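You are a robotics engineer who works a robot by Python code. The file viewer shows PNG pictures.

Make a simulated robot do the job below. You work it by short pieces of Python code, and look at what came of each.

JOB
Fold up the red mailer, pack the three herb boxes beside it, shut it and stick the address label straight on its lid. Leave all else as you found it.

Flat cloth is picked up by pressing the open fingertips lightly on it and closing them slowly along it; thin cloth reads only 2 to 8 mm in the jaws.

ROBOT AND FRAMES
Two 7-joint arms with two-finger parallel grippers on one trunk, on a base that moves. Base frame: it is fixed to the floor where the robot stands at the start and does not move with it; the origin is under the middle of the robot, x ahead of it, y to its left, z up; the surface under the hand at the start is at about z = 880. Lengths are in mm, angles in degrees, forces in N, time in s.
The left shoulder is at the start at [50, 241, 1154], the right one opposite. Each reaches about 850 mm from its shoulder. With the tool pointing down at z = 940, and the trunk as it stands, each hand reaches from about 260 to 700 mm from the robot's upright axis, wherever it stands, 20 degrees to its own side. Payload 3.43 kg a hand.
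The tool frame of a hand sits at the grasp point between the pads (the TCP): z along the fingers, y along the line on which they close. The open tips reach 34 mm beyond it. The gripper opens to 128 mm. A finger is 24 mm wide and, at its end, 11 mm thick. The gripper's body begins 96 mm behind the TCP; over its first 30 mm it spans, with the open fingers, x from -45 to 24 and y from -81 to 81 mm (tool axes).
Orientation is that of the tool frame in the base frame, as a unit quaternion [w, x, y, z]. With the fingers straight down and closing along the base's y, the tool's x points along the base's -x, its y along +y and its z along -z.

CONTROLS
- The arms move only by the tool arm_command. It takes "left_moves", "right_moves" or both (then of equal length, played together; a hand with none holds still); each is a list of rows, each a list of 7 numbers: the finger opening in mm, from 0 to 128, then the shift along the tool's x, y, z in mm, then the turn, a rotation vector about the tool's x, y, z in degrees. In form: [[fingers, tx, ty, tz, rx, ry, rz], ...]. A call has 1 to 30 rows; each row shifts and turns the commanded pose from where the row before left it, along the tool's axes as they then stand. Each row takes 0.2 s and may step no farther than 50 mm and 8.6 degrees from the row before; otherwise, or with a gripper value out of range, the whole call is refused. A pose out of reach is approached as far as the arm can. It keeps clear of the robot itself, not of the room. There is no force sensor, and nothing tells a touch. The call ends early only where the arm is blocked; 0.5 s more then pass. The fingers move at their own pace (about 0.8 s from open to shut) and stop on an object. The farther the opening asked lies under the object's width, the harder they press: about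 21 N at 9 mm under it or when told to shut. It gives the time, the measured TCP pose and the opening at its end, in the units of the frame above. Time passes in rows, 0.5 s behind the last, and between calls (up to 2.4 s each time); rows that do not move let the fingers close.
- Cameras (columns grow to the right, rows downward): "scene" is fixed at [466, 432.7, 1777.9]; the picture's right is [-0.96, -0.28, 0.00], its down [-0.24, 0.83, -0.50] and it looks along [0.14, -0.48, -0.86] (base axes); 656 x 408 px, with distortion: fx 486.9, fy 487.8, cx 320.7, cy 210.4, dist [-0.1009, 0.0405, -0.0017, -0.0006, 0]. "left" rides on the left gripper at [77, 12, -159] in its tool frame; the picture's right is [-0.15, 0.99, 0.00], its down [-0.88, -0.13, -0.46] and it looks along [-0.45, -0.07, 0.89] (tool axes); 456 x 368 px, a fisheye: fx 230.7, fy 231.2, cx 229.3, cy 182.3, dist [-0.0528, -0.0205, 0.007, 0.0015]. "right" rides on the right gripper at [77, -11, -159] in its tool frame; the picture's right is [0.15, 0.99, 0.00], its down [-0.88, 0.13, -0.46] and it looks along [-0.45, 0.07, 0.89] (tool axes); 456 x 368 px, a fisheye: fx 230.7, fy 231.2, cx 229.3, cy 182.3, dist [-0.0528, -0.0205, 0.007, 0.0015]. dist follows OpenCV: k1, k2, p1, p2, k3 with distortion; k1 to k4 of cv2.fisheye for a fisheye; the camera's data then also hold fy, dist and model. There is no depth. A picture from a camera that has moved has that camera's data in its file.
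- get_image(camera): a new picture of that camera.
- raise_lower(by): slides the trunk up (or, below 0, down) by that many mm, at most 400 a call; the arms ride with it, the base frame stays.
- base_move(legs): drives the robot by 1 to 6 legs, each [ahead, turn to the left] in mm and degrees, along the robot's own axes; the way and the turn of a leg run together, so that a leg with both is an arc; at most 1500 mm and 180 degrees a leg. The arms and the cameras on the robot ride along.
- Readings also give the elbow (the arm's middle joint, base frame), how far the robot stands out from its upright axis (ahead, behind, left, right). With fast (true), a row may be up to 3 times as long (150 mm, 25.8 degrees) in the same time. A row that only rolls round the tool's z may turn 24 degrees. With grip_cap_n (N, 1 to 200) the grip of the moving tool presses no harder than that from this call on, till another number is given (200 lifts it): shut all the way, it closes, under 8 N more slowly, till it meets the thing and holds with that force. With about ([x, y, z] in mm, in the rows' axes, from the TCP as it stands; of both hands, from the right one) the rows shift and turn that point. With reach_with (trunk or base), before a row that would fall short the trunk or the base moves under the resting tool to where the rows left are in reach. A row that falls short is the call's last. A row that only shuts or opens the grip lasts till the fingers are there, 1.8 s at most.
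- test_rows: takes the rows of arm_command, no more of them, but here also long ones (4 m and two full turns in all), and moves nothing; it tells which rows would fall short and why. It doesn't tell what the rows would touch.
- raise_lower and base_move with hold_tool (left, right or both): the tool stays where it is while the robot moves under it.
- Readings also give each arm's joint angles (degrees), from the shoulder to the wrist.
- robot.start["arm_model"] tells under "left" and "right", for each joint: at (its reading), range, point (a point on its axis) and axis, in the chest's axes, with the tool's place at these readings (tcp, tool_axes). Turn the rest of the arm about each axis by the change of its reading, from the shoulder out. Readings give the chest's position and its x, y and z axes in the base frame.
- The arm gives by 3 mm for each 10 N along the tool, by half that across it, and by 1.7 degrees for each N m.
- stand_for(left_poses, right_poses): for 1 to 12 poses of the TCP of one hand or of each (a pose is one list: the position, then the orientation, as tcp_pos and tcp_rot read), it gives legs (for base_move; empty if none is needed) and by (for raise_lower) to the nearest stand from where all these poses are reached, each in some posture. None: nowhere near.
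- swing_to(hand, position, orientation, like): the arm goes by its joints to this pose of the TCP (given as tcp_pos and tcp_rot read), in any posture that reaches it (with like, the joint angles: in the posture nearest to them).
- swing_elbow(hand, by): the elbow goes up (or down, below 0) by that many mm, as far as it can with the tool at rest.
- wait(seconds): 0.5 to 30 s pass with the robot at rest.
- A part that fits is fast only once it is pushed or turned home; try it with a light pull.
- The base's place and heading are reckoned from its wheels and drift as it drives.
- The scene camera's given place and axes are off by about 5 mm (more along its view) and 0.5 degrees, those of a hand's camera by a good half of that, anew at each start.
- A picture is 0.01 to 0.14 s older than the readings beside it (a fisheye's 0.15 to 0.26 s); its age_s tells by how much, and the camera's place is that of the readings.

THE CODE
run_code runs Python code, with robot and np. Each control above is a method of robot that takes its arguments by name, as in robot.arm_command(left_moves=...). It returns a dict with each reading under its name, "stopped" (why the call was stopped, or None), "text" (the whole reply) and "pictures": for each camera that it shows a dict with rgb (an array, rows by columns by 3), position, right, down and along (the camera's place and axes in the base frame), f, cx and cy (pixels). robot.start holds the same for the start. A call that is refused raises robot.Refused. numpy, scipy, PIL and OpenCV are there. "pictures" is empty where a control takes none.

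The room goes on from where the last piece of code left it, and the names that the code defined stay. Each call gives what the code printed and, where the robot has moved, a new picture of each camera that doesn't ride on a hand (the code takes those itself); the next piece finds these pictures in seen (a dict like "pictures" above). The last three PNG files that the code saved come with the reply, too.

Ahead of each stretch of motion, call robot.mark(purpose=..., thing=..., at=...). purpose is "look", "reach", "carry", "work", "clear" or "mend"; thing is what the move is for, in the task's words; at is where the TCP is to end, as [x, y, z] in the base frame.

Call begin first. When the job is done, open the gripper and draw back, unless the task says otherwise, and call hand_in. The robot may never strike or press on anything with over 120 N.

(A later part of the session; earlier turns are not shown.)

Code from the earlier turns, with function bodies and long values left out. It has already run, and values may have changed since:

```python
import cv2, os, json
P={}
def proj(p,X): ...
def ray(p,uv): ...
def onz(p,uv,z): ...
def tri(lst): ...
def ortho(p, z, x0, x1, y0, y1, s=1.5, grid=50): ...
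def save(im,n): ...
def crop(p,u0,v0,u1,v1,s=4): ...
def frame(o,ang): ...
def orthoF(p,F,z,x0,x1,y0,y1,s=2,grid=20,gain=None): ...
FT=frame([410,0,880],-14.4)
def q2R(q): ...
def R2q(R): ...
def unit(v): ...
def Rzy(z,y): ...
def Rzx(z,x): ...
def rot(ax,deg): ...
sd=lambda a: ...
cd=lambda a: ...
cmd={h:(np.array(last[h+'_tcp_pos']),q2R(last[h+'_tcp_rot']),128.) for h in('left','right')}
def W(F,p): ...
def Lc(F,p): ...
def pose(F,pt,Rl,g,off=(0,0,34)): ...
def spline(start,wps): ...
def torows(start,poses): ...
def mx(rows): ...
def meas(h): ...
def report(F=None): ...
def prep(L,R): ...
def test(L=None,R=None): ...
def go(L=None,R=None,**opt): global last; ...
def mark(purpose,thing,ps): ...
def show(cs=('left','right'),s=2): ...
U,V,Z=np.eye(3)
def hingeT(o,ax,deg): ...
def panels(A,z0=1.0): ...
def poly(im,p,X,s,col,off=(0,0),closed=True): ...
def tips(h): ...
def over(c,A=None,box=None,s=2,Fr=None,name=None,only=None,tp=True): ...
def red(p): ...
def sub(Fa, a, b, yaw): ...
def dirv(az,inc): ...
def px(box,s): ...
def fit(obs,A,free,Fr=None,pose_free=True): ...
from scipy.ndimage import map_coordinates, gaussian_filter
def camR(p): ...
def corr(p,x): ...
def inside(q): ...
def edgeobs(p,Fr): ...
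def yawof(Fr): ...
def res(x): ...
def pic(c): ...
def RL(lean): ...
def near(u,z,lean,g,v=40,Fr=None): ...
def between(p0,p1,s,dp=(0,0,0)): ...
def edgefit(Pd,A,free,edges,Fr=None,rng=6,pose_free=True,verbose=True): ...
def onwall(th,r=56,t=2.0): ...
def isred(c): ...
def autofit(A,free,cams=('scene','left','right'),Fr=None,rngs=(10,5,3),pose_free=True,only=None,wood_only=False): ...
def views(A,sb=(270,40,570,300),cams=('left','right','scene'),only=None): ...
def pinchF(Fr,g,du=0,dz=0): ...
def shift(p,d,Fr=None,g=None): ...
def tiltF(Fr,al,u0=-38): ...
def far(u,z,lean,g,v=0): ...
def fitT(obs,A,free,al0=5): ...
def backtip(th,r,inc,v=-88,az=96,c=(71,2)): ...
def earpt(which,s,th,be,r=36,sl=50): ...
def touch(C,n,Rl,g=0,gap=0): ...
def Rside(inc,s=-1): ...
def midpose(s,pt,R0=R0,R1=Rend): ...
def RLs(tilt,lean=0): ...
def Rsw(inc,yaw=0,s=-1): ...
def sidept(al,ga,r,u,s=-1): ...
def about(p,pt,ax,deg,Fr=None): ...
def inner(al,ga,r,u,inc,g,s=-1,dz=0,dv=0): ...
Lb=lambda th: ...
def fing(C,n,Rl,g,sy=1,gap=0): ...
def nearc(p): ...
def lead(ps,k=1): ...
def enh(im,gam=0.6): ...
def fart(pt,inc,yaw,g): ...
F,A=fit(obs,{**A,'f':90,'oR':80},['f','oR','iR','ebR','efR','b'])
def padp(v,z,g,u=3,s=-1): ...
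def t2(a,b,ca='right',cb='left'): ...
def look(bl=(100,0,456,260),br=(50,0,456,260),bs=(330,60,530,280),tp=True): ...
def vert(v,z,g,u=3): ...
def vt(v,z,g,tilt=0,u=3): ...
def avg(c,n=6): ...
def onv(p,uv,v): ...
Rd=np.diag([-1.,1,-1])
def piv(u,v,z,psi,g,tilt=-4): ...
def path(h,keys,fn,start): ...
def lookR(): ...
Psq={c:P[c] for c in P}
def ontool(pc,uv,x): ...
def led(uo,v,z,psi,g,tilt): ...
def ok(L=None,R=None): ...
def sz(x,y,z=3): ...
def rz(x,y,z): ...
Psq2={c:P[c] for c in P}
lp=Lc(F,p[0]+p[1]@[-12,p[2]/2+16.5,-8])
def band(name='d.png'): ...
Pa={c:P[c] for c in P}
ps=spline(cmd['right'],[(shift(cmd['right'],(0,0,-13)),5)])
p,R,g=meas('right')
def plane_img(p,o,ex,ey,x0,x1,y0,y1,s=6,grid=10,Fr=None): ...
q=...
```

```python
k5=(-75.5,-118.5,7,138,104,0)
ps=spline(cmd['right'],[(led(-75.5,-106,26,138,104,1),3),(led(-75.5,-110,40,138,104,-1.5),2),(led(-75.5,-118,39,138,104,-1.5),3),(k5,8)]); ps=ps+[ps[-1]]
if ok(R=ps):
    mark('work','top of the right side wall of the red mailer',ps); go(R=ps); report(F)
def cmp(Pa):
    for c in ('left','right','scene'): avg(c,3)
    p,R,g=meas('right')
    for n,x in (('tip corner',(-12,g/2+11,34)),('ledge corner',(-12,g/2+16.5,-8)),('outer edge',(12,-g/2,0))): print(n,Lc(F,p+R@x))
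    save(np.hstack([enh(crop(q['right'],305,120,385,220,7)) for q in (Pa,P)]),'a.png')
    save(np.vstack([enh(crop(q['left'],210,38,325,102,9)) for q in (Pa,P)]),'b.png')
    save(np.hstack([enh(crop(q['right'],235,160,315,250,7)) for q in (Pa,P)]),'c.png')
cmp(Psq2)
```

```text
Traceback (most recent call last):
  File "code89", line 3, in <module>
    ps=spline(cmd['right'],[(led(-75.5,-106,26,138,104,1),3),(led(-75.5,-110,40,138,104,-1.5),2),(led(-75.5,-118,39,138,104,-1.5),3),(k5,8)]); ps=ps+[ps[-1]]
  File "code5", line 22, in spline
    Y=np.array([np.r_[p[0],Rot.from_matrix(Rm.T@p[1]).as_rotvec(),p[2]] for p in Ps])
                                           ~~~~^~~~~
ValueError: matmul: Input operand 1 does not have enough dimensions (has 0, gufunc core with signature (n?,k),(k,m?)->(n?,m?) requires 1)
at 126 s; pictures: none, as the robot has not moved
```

```python
ps=spline(cmd['right'],[(led(-75.5,-106,26,138,104,1),3),(led(-75.5,-110,40,138,104,-1.5),2),(led(-75.5,-118,39,138,104,-1.5),3),(led(*k5),8)]); ps=ps+[ps[-1]]
if ok(R=ps):
    mark('work','top of the right side wall of the red mailer',ps); go(R=ps); report(F)
def cmp(Pa):
    for c in ('left','right','scene'): avg(c,3)
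    p,R,g=meas('right')
    for n,x in (('tip corner',(-12,g/2+11,34)),('ledge corner',(-12,g/2+16.5,-8)),('outer edge',(12,-g/2,0))): print(n,Lc(F,p+R@x))
    save(np.hstack([enh(crop(q['right'],305,120,385,220,7)) for q in (Pa,P)]),'a.png')
    save(np.vstack([enh(crop(q['left'],210,38,325,102,9)) for q in (Pa,P)]),'b.png')
    save(np.hstack([enh(crop(q['right'],235,160,315,250,7)) for q in (Pa,P)]),'c.png')
cmp(Psq2)
```

```text
17 {'right_moves': (7.2, 1.5)} every row is in reach
left tip [71.4 63.4 32.5] err [-1.5 -6.   1.5] rot err [-0.  -0.2  0.7] g 2.8 q [56.6, 10.7, -53.7, 63.8, -72.1, 71.1, -72.3] elb [315.0, 279.8, 1000.4]
right tip [-49.2 -59.3  10.4] err [0.  4.9 3.4] rot err [-0.9 -0.6  1. ] g 101.9 q [116.5, 54.1, -119.6, 130.0, -83.7, 75.4, 42.9] elb [227.0, -480.2, 1240.1]
t 129.5 stopped None chest [0.4, 0.7, 1159.7]
tip corner [ -15.7 -112.8   11.5]
ledge corner [ -12.4 -116.2   53.6]
outer edge [-75.6 -13.4  43.5]
at 130 s; pictures: scene, a.png, b.png, c.png
```

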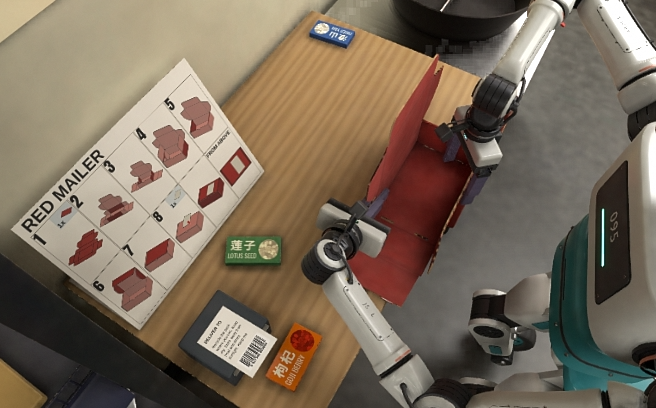

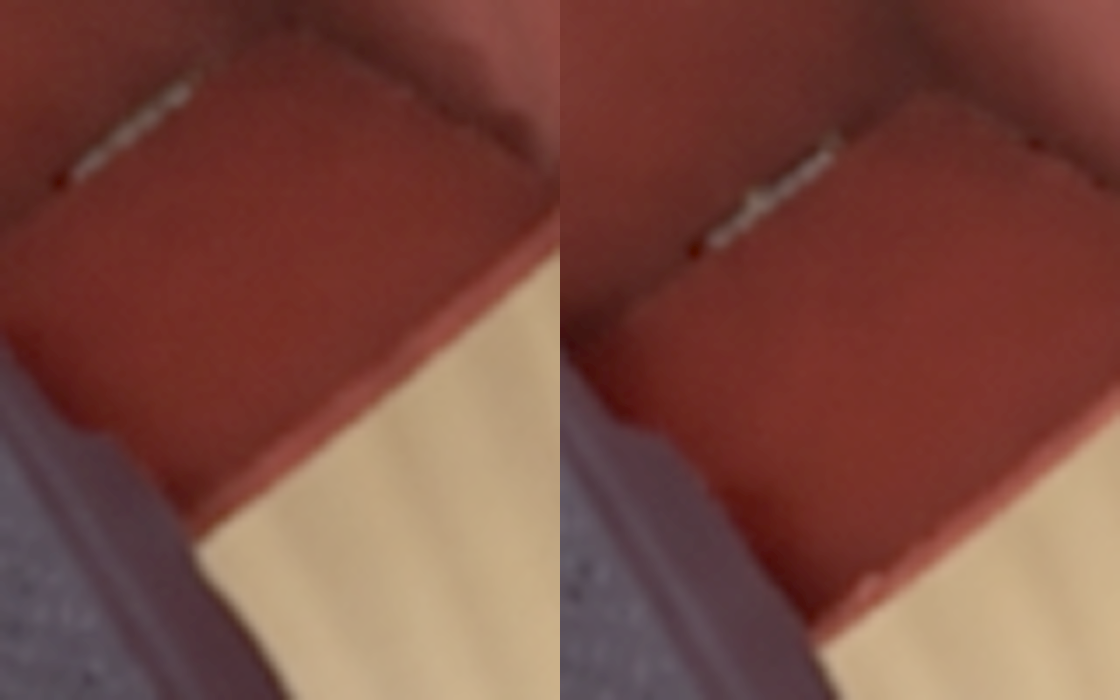

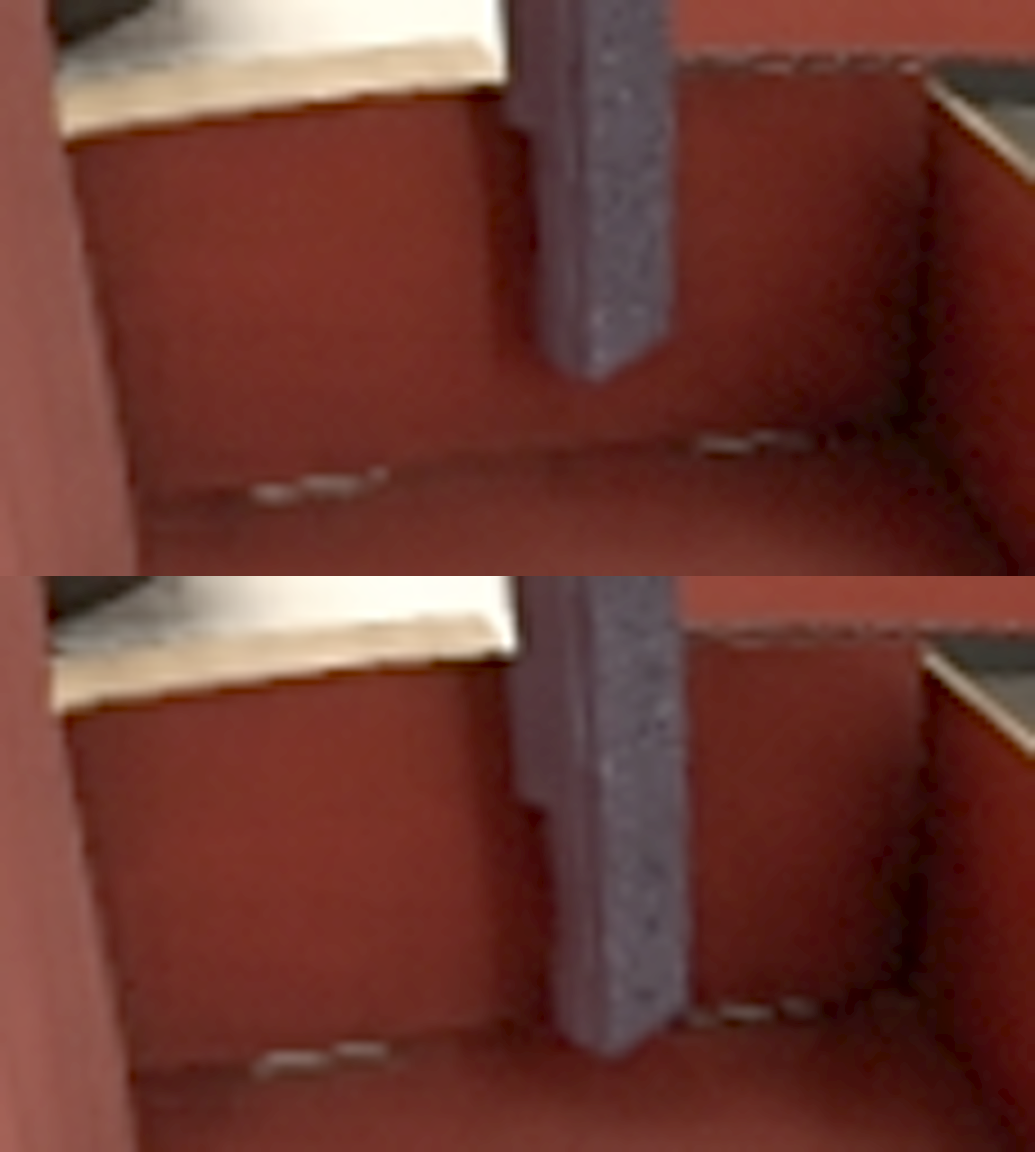

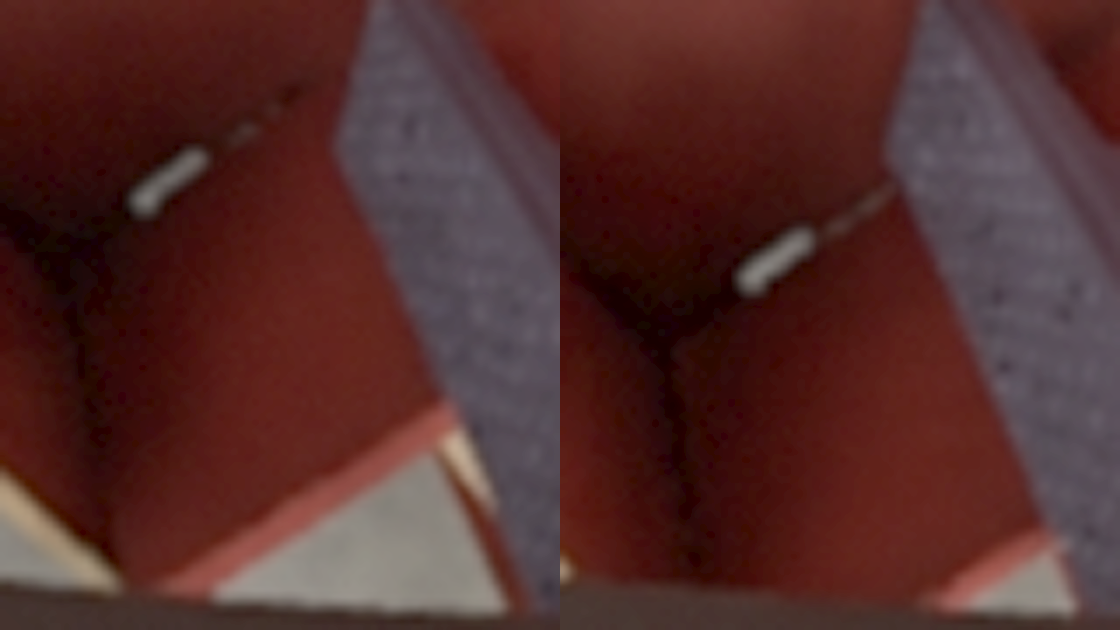

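```python
Pn={c:P[c] for c in P}
def sample(p,Q,Fr=None):
    Fr=Fr or F; uv=proj(p,Q.reshape(-1,3)@Fr[1].T+Fr[0]); I=p['rgb'].astype(float)
    return np.stack([map_coordinates(I[...,k],[uv[:,1],uv[:,0]],order=3) for k in range(3)],-1).reshape(Q.shape[:-1]+(3,))
ims=[]
for nm,q in (('113.7',Psq),('123.4 pressed',Psq2),('124.7',Pa),('now',Pn)):
    p=q['right']; print(nm,Lc(F,p['position']))
    ims.append(plane_img(p,(0,0,2.6),(1,0,0),(0,1,0),-80,80,-130,-100,s=8))
save(np.vstack(ims),'a.png')
ims=[]
for nm,q in (('113.7',Psq),('123.4 pressed',Psq2),('124.7',Pa),('now',Pn)):
    ims.append(plane_img(q['right'],(0,0,74),(1,0,0),(0,1,0),-85,85,-130,-102,s=8))
save(np.vstack(ims),'b.png')
```

```text
113.7 [-45.7 -13.1 197.3]
123.4 pressed [ -3.1  14.6 216.1]
124.7 [ -2.3  -1.2 227. ]
now [ -2.9   4.9 203.9]
at 130 s; pictures: a.png, b.png
```

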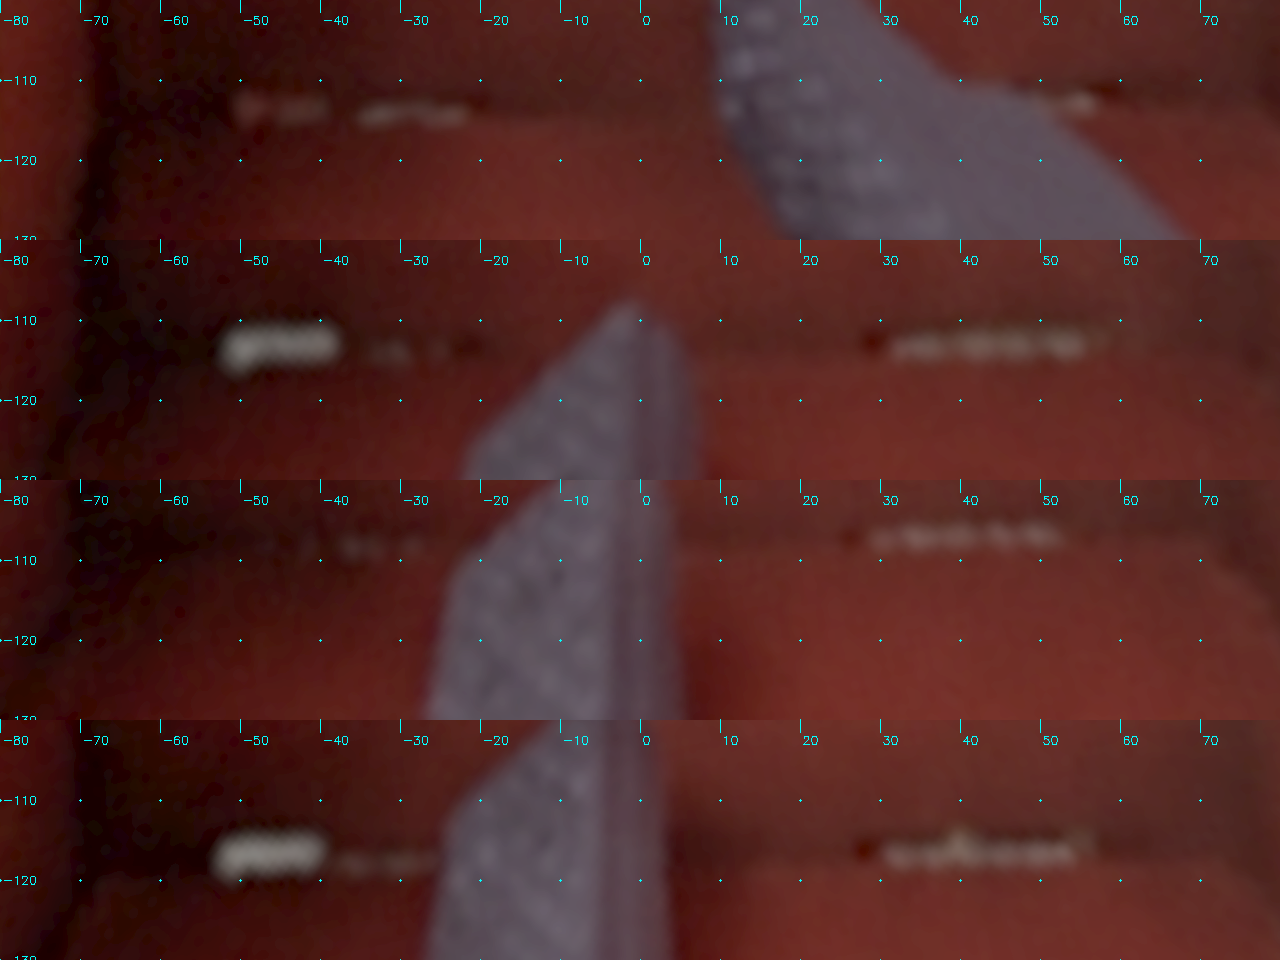

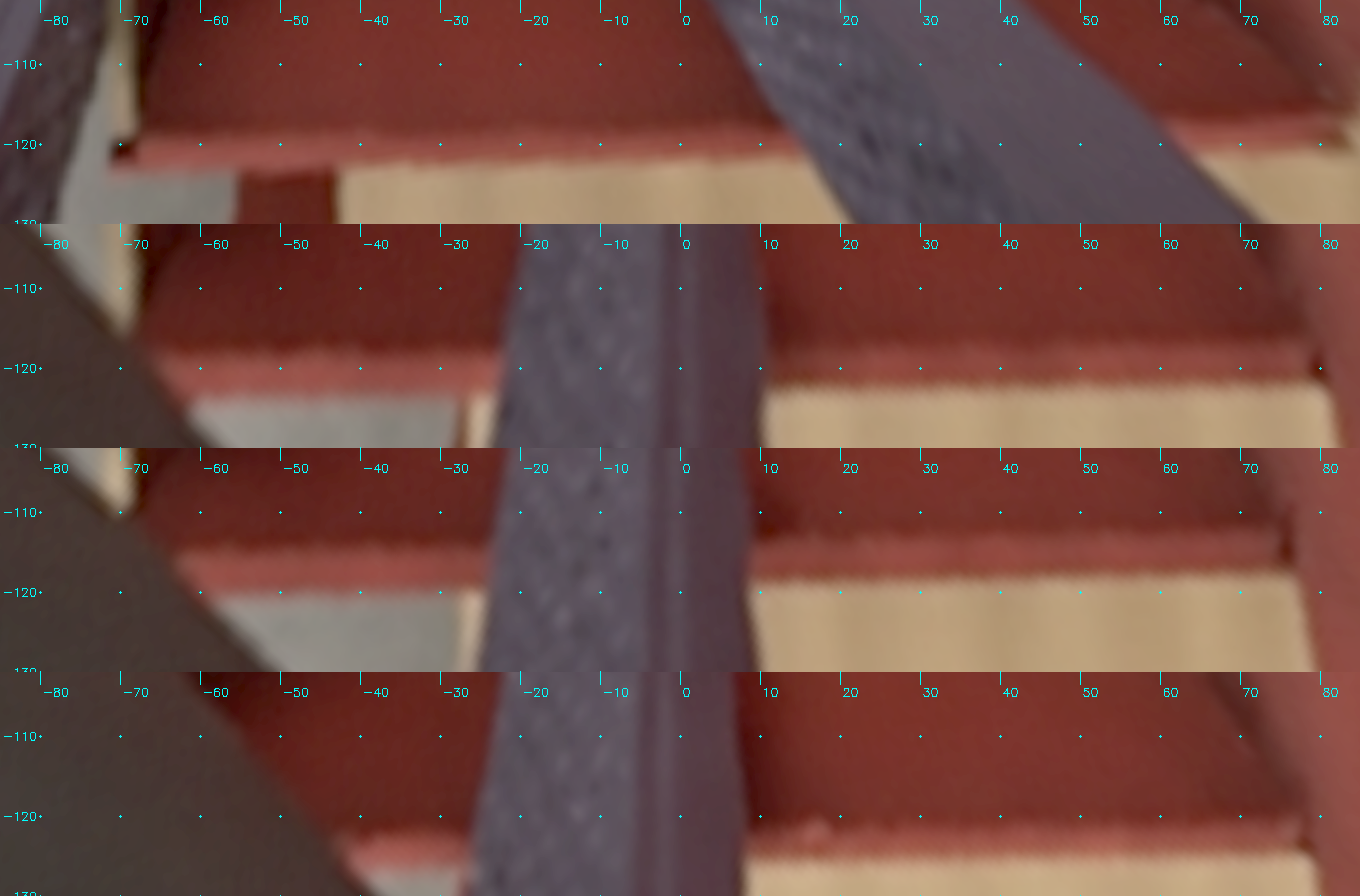

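```python
def gen(u,v,z,psi,g,tu,tv):
    "back corner (x=-12) of the +y finger tip at (u,v,z)"
    return pose(F,[u,v,z],rot(V,tv)@rot(U,tu)@rot(Z,-psi)@Rd,g,(-12,g/2+11,34))
p=cmd['right']; e0=Lc(F,p[0]+p[1]@[-12,p[2]/2+11,34]); print(e0)
s0=(*e0,138,104,0,0)
keys=[((-14,-111,36,138,104,0,2),3),((-14,-110,55,138,104,3,13),4),((-14,-110,55,158,88,4,13),4),((-10,-112,48,176,60,2,4),4),((-6,-116,41,180,40,0,0),4)]
ps=path('right',keys,gen,s0)
for q in ps:
    g=q[2]; B=[Lc(F,q[0]+q[1]@[x,-g/2-y,34]) for x in(12,-12) for y in(0,11)]; B=np.array(B)
    Aa=np.array([Lc(F,q[0]+q[1]@[x,g/2+y,34]) for x in(12,-12) for y in(0,11)])
    body=np.array([Lc(F,q[0]+q[1]@[x,y,z]) for x in(24,-45) for y in(81,-81) for z in(-96,-160)])
    print(round(g),'B u',B[:,0].min().round(),B[:,0].max().round(),'v',B[:,1].mean().round(),'zmin',B[:,2].min().round(),'| A vmin',Aa[:,1].min().round(1),'| body umax',body[:,0].max().round(),'cam',Lc(F,q[0]+q[1]@[77,-11,-159]).round())
ok(R=ps)
```

```text
[ -16.4 -118.5    7. ]
104 B u -100.0 -75.0 v -19.0 zmin 13.0 | A vmin -116.7 | body umax 24.0 cam [  2.  -2. 206.]
104 B u -99.0 -74.0 v -16.0 zmin 27.0 | A vmin -113.2 | body umax 28.0 cam [  5.   1. 218.]
104 B u -98.0 -73.0 v -13.0 zmin 38.0 | A vmin -111.0 | body umax 32.0 cam [  9.   4. 228.]
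104 B u -98.0 -73.0 v -13.0 zmin 48.0 | A vmin -110.6 | body umax 39.0 cam [ 17.   3. 235.]
104 B u -97.0 -72.0 v -13.0 zmin 59.0 | A vmin -110.3 | body umax 52.0 cam [ 30.  -0. 240.]
104 B u -96.0 -71.0 v -13.0 zmin 69.0 | A vmin -110.1 | body umax 63.0 cam [ 42.  -3. 243.]
104 B u -95.0 -70.0 v -13.0 zmin 73.0 | A vmin -110.0 | body umax 68.0 cam [ 47.  -6. 245.]
102 B u -90.0 -65.0 v -11.0 zmin 73.0 | A vmin -110.0 | body umax 68.0 cam [ 52.  -8. 244.]
99 B u -79.0 -53.0 v -8.0 zmin 71.0 | A vmin -110.0 | body umax 70.0 cam [ 63. -14. 242.]
93 B u -65.0 -39.0 v -7.0 zmin 68.0 | A vmin -110.0 | body umax 71.0 cam [ 76. -21. 239.]
88 B u -53.0 -27.0 v -9.0 zmin 65.0 | A vmin -110.0 | body umax 71.0 cam [ 87. -29. 236.]
82 B u -42.0 -16.0 v -13.0 zmin 61.0 | A vmin -110.2 | body umax 68.0 cam [ 93. -37. 235.]
74 B u -31.0 -5.0 v -19.0 zmin 56.0 | A vmin -110.7 | body umax 59.0 cam [ 93. -46. 235.]
67 B u -21.0 4.0 v -27.0 zmin 52.0 | A vmin -111.3 | body umax 49.0 cam [ 91. -55. 236.]
60 B u -16.0 9.0 v -35.0 zmin 49.0 | A vmin -112.0 | body umax 42.0 cam [ 89. -61. 236.]
54 B u -12.0 12.0 v -42.0 zmin 47.0 | A vmin -113.0 | body umax 38.0 cam [ 87. -65. 236.]
47 B u -9.0 15.0 v -51.0 zmin 44.0 | A vmin -114.3 | body umax 34.0 cam [ 85. -69. 235.]
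42 B u -7.0 17.0 v -57.0 zmin 42.0 | A vmin -115.5 | body umax 31.0 cam [ 84. -73. 234.]
40 B u -6.0 18.0 v -60.0 zmin 41.0 | A vmin -116.0 | body umax 30.0 cam [ 83. -74. 234.]
19 {'right_moves': (13.5, 6.6)} every row is in reach
at 130 s; pictures: scene
```

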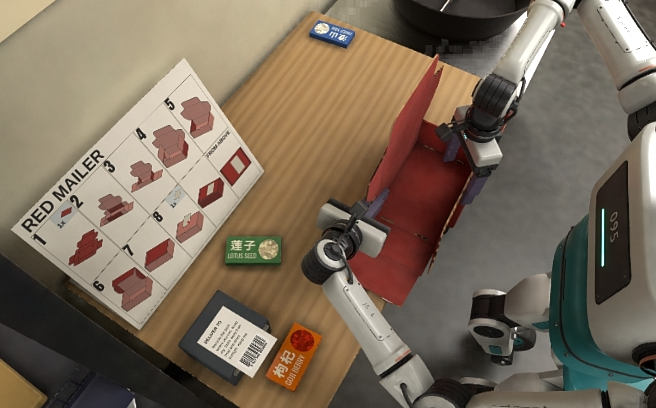

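```python
def led2(uo,v,zl,psi,g,tilt):
    "thin back corner at shoulder level at (.,v,zl)"
    uc=uo+(g+11)*sd(psi)+24*cd(psi)
    return pose(F,[uc,v,zl],rot(U,tilt)@rot(Z,-psi)@Rd,g,(-12,g/2+11,-8))
k6=(-75.5,-117.5,52,142,112,5.5)
ps=spline(cmd['right'],[(led2(-75.5,-110.5,70,139,106,1.5),3),(led2(-75.5,-111.5,84,141,111,3),2),(led2(-75.5,-117.5,82,142,112,3),3),(led2(*k6),8)]); ps=lead(ps)+[ps[-1]]
if ok(R=ps):
    mark('work','top of the right side wall of the red mailer',ps); go(R=ps); report(F)
def cmp(*Qs):
    for c in ('left','right','scene'): avg(c,3)
    p,R,g=meas('right')
    for n,x in (('tip corner',(-12,g/2+11,34)),('ledge corner',(-12,g/2+16.5,-8)),('outer edge',(12,-g/2,0))): print(n,Lc(F,p+R@x))
    Qs=list(Qs)+[P]
    save(np.vstack([plane_img(q['right'],(0,0,2.6),(1,0,0),(0,1,0),-80,80,-128,-100,s=8) for q in Qs]),'a.png')
    save(np.vstack([plane_img(q['right'],(0,0,74),(1,0,0),(0,1,0),-85,85,-130,-106,s=8) for q in Qs]),'b.png')
    save(np.vstack([enh(crop(q['left'],210,38,325,102,9)) for q in Qs[-2:]]),'c.png')
cmp(Pn,Psq2)
```

```text
17 {'right_moves': (10.1, 1.3)} every row is in reach
left tip [70.1 63.6 30.7] err [-2.8 -5.8 -0.1] rot err [ 0.5 -0.4  0.8] g 2.8 q [56.7, 10.8, -53.9, 64.0, -72.4, 71.1, -72.1] elb [315.9, 280.0, 1004.1]
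right tip [-51.7 -47.9  21. ] err [-1.5  6.1  5.1] rot err [-0.7 -0.6  1.1] g 109.8 q [117.5, 58.2, -118.3, 131.1, -82.1, 72.8, 44.1] elb [213.0, -497.0, 1230.3]
t 133.0 stopped None chest [0.3, 1.0, 1159.6]
tip corner [ -19.4 -106.4   16.4]
ledge corner [ -16.3 -114.2   58. ]
outer edge [-77.4  -0.8  58.8]
at 133 s; pictures: scene, a.png, b.png, c.png
```

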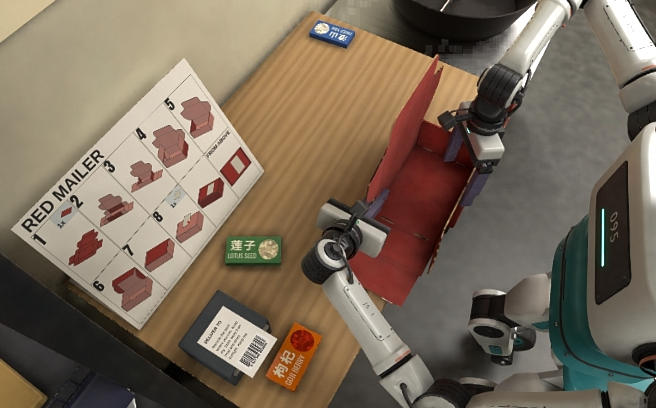

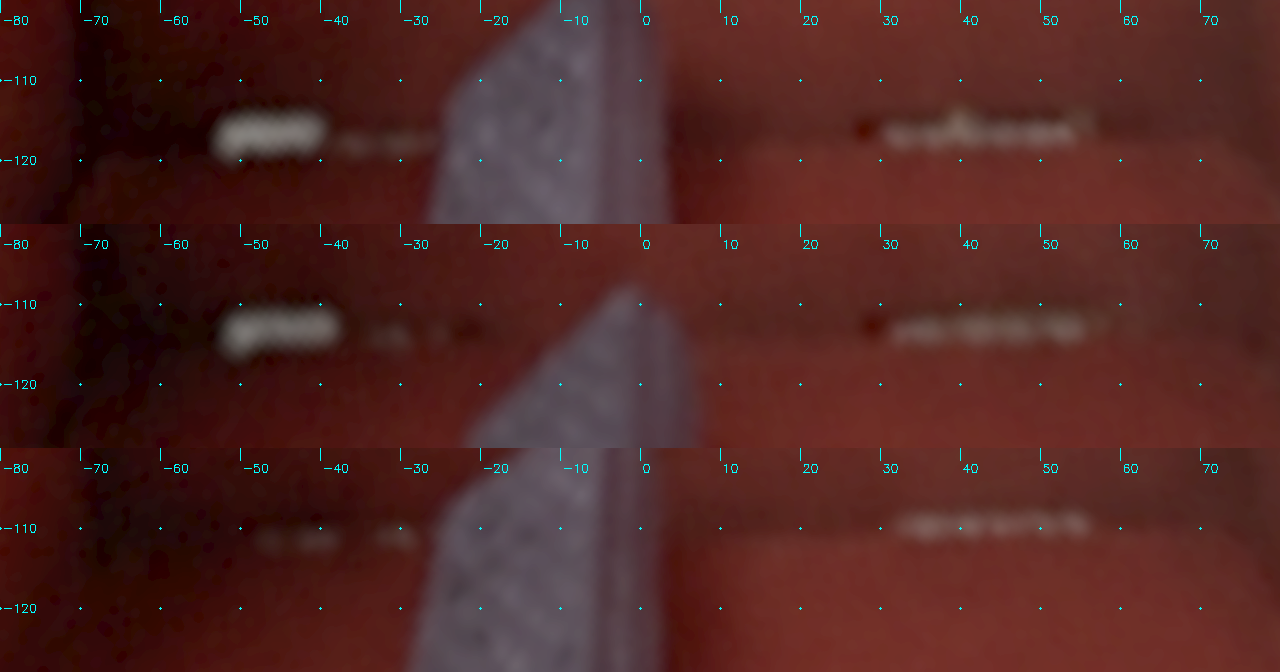

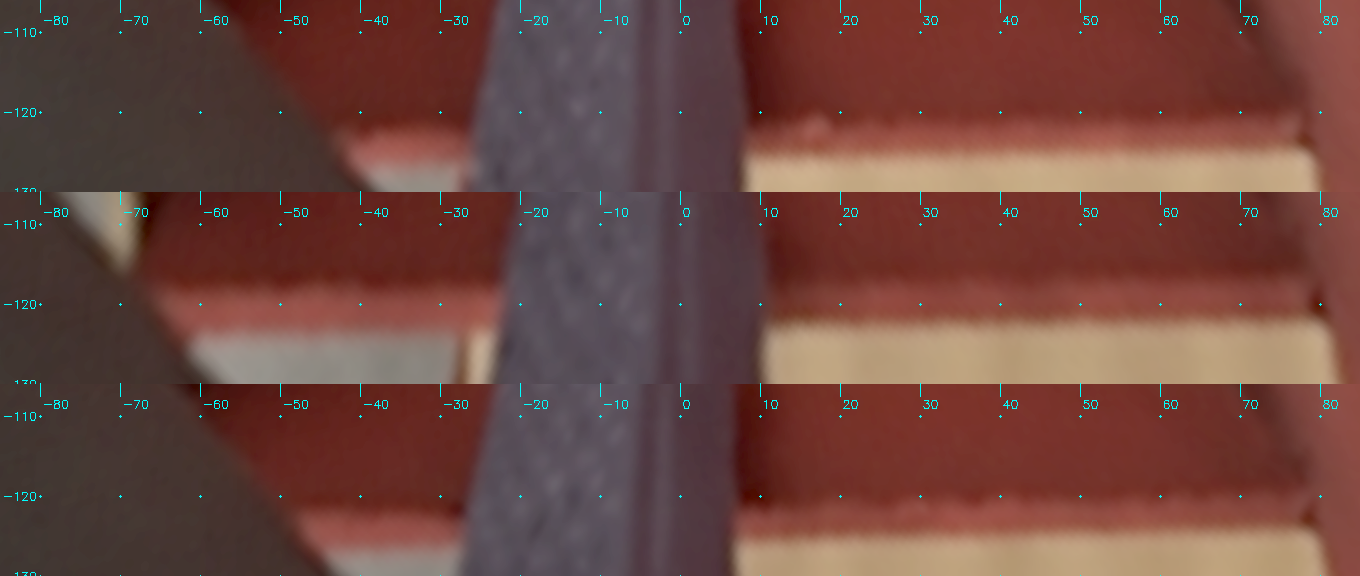

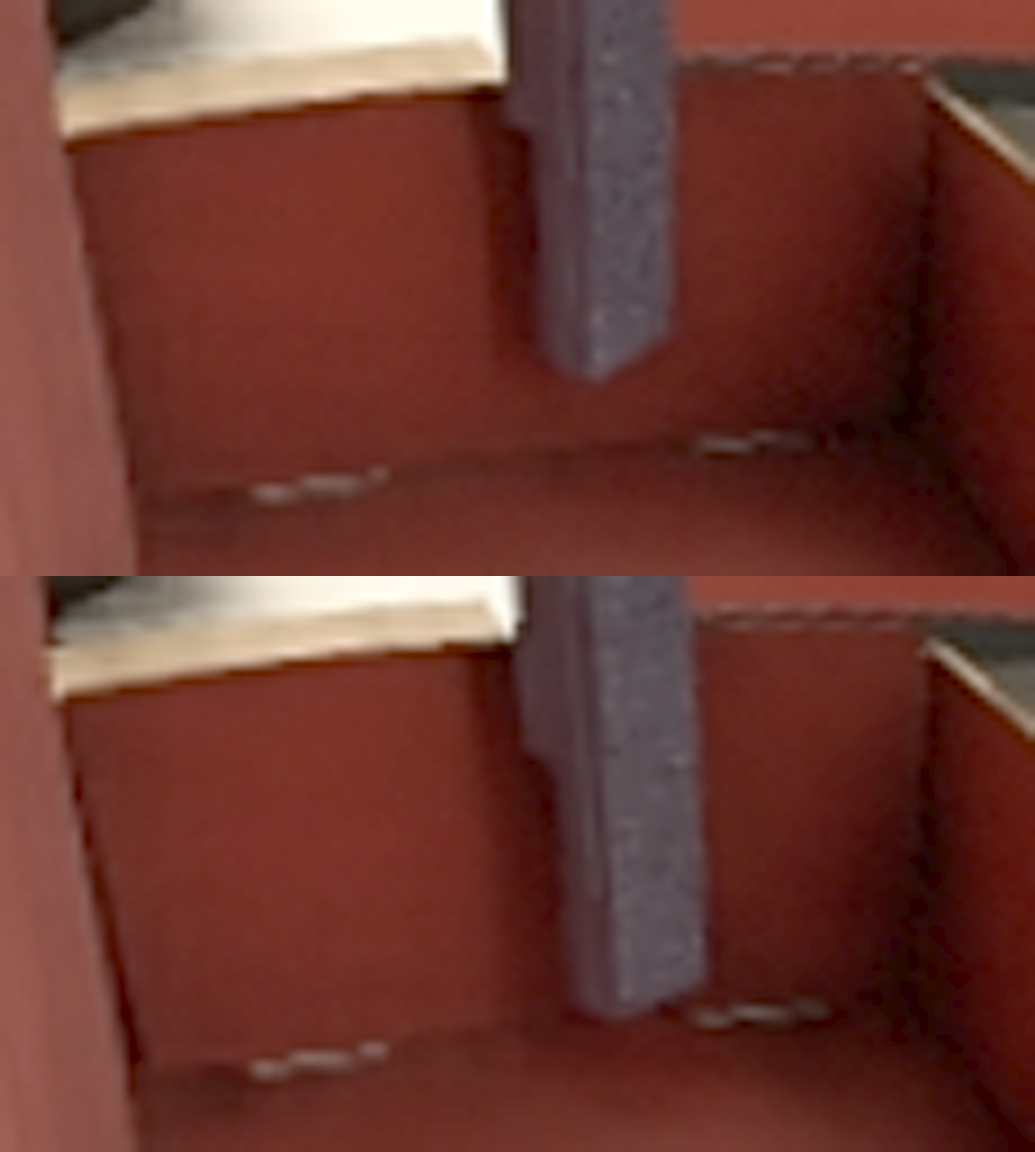

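```python
def pad(u,v,z,psi,g,tu,tv):
    "pad-side edge (x=-12) of the +y finger tip at (u,v,z)"
    return pose(F,[u,v,z],rot(V,tv)@rot(U,tu)@rot(Z,-psi)@Rd,g,(-12,g/2,34))
def padf(uo,vc,z,psi,g,tu,tv):
    "uo: u of the other pad's leading edge; vc: v of the leading corner"
    u=uo+g*sd(psi)*cd(tv)+24*min(cd(psi),0); return pad(u,vc-11*min(cd(psi),0),z,psi,g,tu,tv)
p=cmd['right']; e0=Lc(F,p[0]+p[1]@[-12,p[2]/2+11,34]); print(e0)
s0=(-75.5,e0[1],e0[2],142,112,5.5,0); print(padf(*s0)[0]-p[0])
kp=(-50,-117.5,57,83,76,-3,20)
keys=[((-75.5,-112.5,36,124,107,2,0),4),((-76,-113.5,54,96,101,-2,3),5),((-77,-115,57,88,100,-3,14),3),(kp,4)]
ps=path('right',keys,padf,s0)
for q in ps:
    g=q[2]; B=np.array([Lc(F,q[0]+q[1]@[x,-g/2,34]) for x in(12,-12)])
    Aa=np.array([Lc(F,q[0]+q[1]@[x,g/2+y,34]) for x in(12,-12) for y in(0,11)])
    body=np.array([Lc(F,q[0]+q[1]@[x,y,z]) for x in(24,-45) for y in(76,-76) for z in(-96,-130)])
    print(round(g),'B',B.round().tolist(),'| A umax',Aa[:,0].max().round(),'vmin',Aa[:,1].min().round(1),'| body umax',body[:,0].max().round(),'cam',Lc(F,q[0]+q[1]@[77,-11,-159]).round())
ps=lead(ps)
ok(R=ps+spline(ps[-1],[(shift(ps[-1],(0,0,-36)),8)]))
```

```text
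[ -18.7 -113.5   10.2]
[ 0.   0.  -0.8]
111 B [[-75.0, -4.0, 22.0], [-94.0, -20.0, 21.0]] | A umax 3.0 vmin -113.3 | body umax 18.0 cam [  3. -14. 215.]
110 B [[-75.0, -10.0, 28.0], [-93.0, -27.0, 26.0]] | A umax 9.0 vmin -113.0 | body umax 25.0 cam [  2. -10. 221.]
108 B [[-75.0, -18.0, 34.0], [-91.0, -37.0, 33.0]] | A umax 17.0 vmin -112.6 | body umax 32.0 cam [ -1.  -6. 228.]
107 B [[-75.0, -27.0, 39.0], [-89.0, -47.0, 38.0]] | A umax 22.0 vmin -112.5 | body umax 39.0 cam [ -4.  -3. 233.]
106 B [[-76.0, -36.0, 42.0], [-87.0, -57.0, 42.0]] | A umax 27.0 vmin -112.6 | body umax 44.0 cam [ -7.  -2. 236.]
104 B [[-76.0, -47.0, 46.0], [-85.0, -69.0, 46.0]] | A umax 31.0 vmin -112.7 | body umax 49.0 cam [-11.  -3. 239.]
103 B [[-76.0, -58.0, 50.0], [-82.0, -82.0, 50.0]] | A umax 34.0 vmin -112.9 | body umax 53.0 cam [-15.  -5. 241.]
102 B [[-76.0, -69.0, 54.0], [-80.0, -93.0, 55.0]] | A umax 35.0 vmin -113.2 | body umax 57.0 cam [-18.  -8. 244.]
101 B [[-76.0, -78.0, 58.0], [-79.0, -102.0, 59.0]] | A umax 35.0 vmin -113.5 | body umax 59.0 cam [-20. -11. 246.]
101 B [[-76.0, -85.0, 64.0], [-78.0, -109.0, 65.0]] | A umax 35.0 vmin -113.9 | body umax 66.0 cam [-15. -13. 249.]
100 B [[-77.0, -90.0, 74.0], [-77.0, -114.0, 75.0]] | A umax 33.0 vmin -114.4 | body umax 77.0 cam [ -4. -16. 253.]
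100 B [[-78.0, -95.0, 80.0], [-77.0, -118.0, 81.0]] | A umax 31.0 vmin -115.0 | body umax 86.0 cam [  3. -18. 255.]
96 B [[-75.0, -98.0, 83.0], [-73.0, -122.0, 84.0]] | A umax 30.0 vmin -115.7 | body umax 94.0 cam [  9. -21. 256.]
88 B [[-66.0, -101.0, 84.0], [-63.0, -125.0, 85.0]] | A umax 30.0 vmin -116.5 | body umax 104.0 cam [ 18. -23. 256.]
80 B [[-57.0, -102.0, 84.0], [-54.0, -126.0, 84.0]] | A umax 31.0 vmin -117.2 | body umax 113.0 cam [ 26. -25. 255.]
76 B [[-53.0, -103.0, 83.0], [-50.0, -127.0, 83.0]] | A umax 31.0 vmin -117.5 | body umax 117.0 cam [ 29. -25. 254.]
24 {'right_moves': (9.2, 6.3)} every row is in reach
at 133 s; pictures: scene
```

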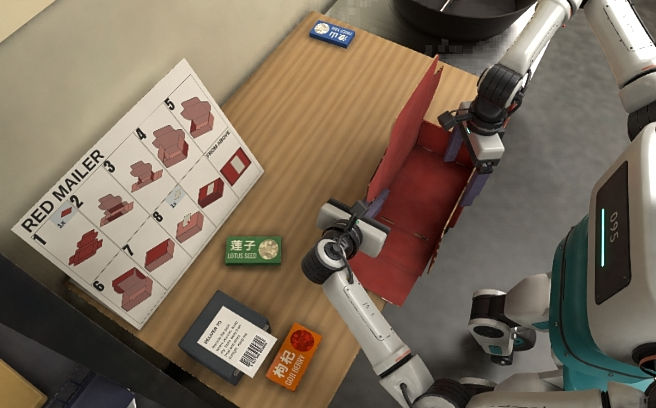

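```python
kp=(-57,-117.5,57,83,78,-3,19)
keys=[((-75.5,-112.5,36,124,107,2,0),4),((-76,-113.5,54,96,101,-2,3),5),((-77,-115,57,88,100,-3,14),3),(kp,4)]
ps=lead(path('right',keys,padf,s0))
if ok(R=ps):
    mark('mend','top of the right side wall of the red mailer',ps); go(R=ps); report(F)
look(br=(0,0,456,300),bs=(330,30,560,280))
```

```text
16 {'right_moves': (9.2, 6.3)} every row is in reach
left tip [75.  66.4 31.1] err [ 1.6 -3.1  0.4] rot err [ 0.6 -0.1  1.7] g 3.1 q [56.9, 11.2, -53.7, 64.4, -72.5, 70.8, -71.1] elb [313.4, 287.3, 1003.8]
right tip [ -22.3 -107.5   72.2] err [-0.5  2.5  2.6] rot err [ 0.8 -0.2  0.5] g 78.2 q [115.5, 55.6, -113.5, 105.7, -61.6, 95.6, -36.9] elb [222.0, -485.6, 1230.7]
t 136.5 stopped None chest [-0.5, 0.7, 1157.6]
at 137 s; pictures: scene, a.png, b.png, c.png
```

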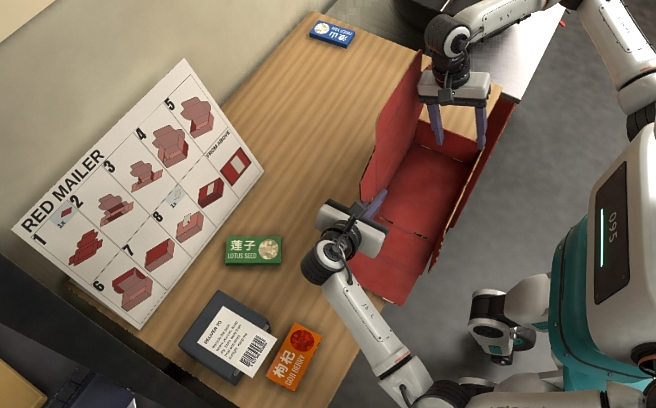

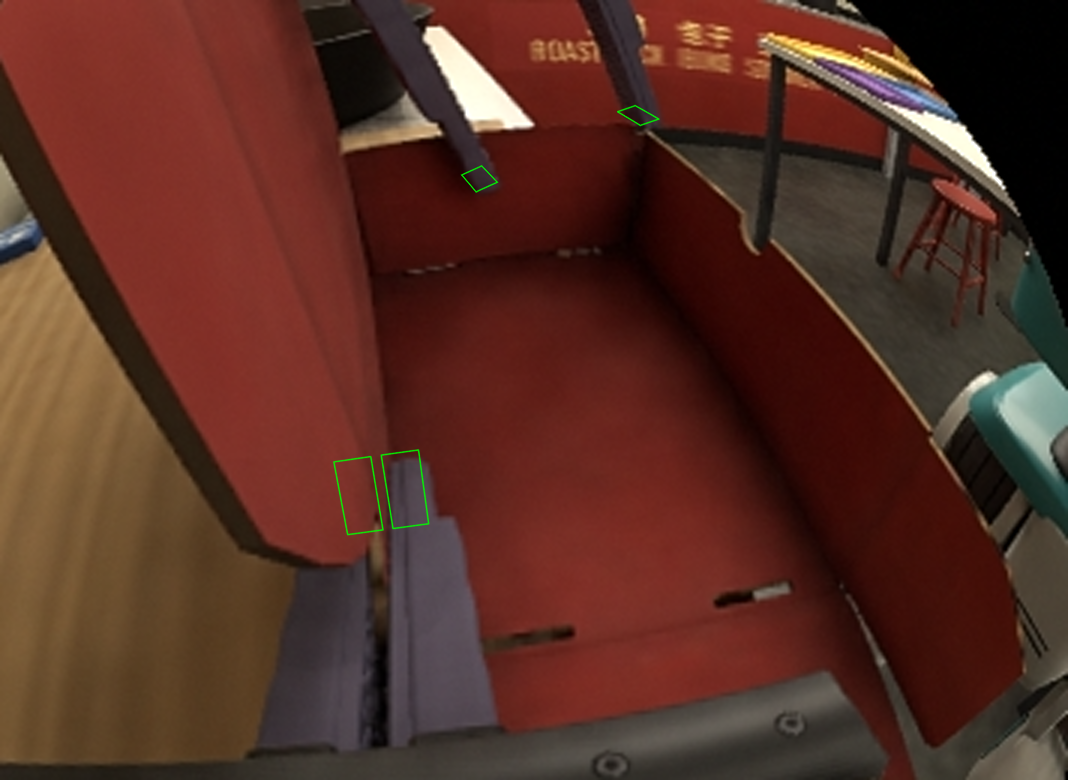

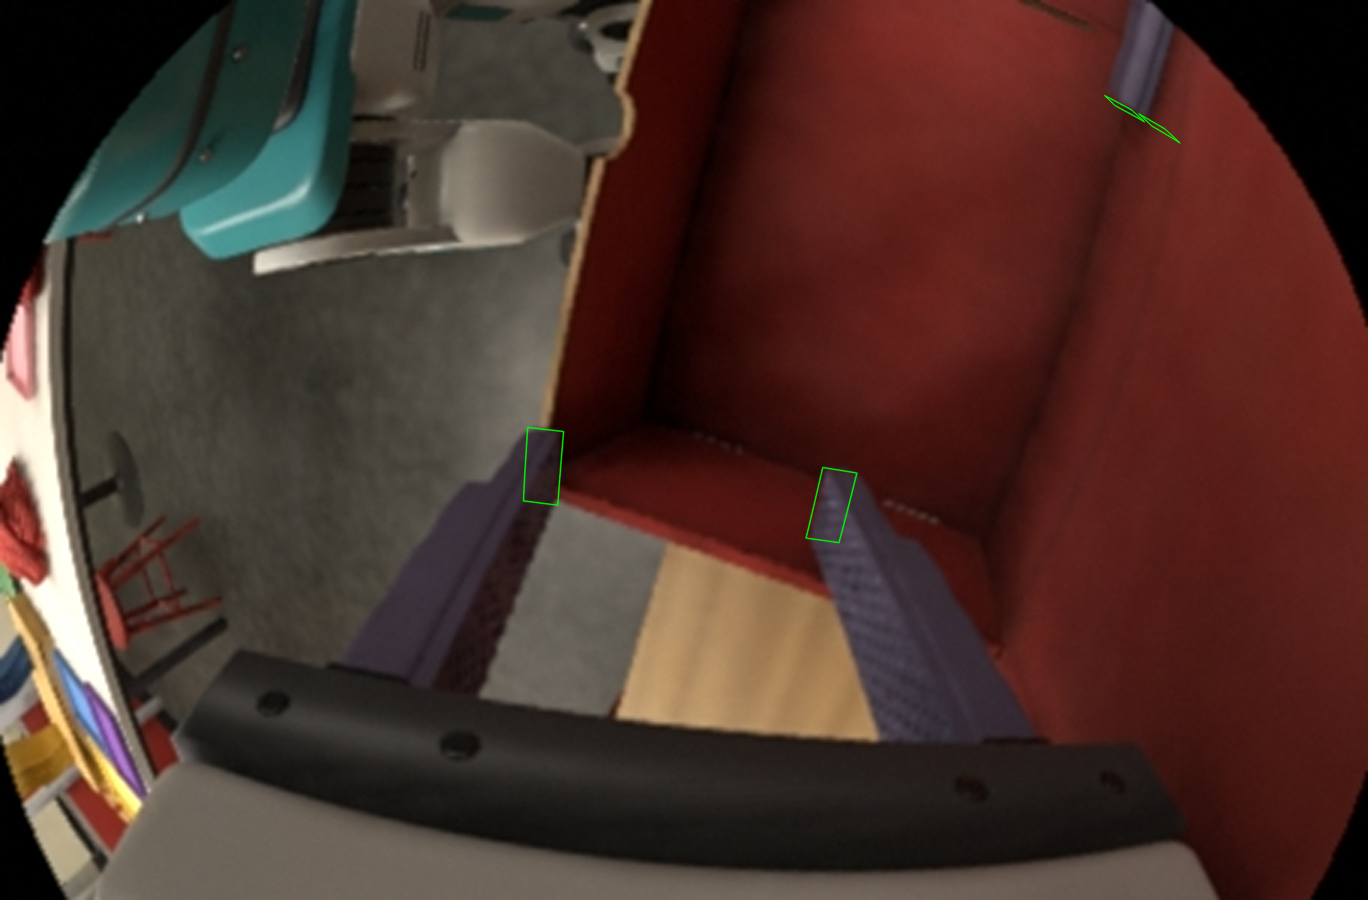

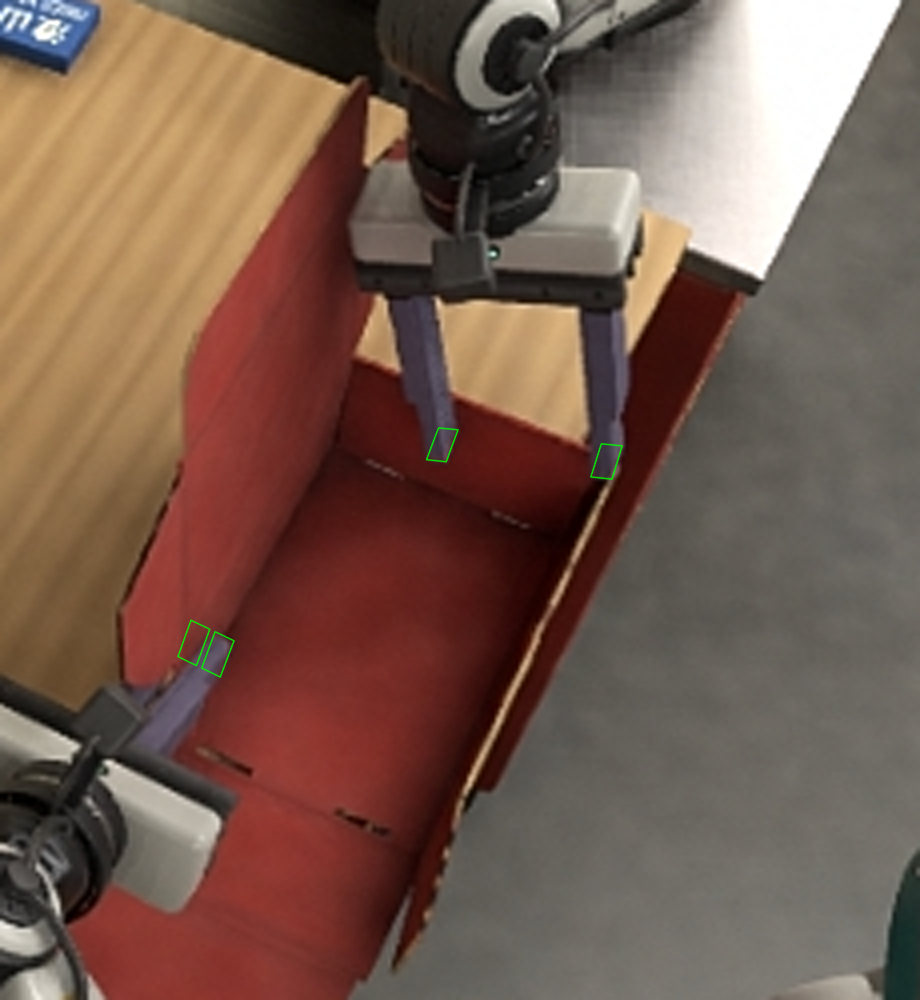

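```python
def t3(**kw):
    r=tri([(P[c],np.array(uv)-.5) for c,uv in kw.items()]); return Lc(F,r[0]),np.round(r[1],1)
print('tab f',t3(right=(717/3,440/3),left=(100+578/3,252/3),scene=(330+510/4,30+520/4)))
print('tab b',t3(right=(910/3,511/3),left=(100+430/3,268/3),scene=(330+384/4,30+468/4)))
print('corner',t3(left=(100+648/3,132/3),scene=(330+617/4,30+462/4)))
print('notch',t3(left=(100+742/3,212/3),right=(592/3,160/3)))
print('slot',t3(left=(100+528/3,636/3),right=(1055/3,14/3),scene=(330+222/4,30+762/4)))
for X in tips('right'): print(np.round([Lc(F,x) for x in X],1))
save(enh(crop(P['left'],205,25,345,110,9)),'a.png'); save(enh(crop(P['right'],160,120,350,240,7)),'b.png')
```

```text
tab f (array([ -30.6, -113.8,    6.5]), array([0.7, 1.9, 2.3]))
tab b (array([  48.5, -111. ,    5.1]), array([0.6, 1.1, 0.9]))
corner (array([ -70.9, -123.5,   75.5]), array([2.9, 2.9]))
notch (array([-76.8, -21.3,  75.8]), array([1.3, 1.3]))
slot (array([ 38.9, 106.1,   4. ]), array([2.3, 0.8, 2. ]))
[[  16.  -114.2   59.5]
 [  12.7  -90.4   59.6]
 [  23.   -88.9   56. ]
 [  26.3 -112.7   55.9]]
[[ -57.2 -124.7   84.9]
 [ -60.6 -100.9   85. ]
 [ -70.9 -102.4   88.5]
 [ -67.5 -126.2   88.4]]
at 137 s; pictures: a.png, b.png
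```

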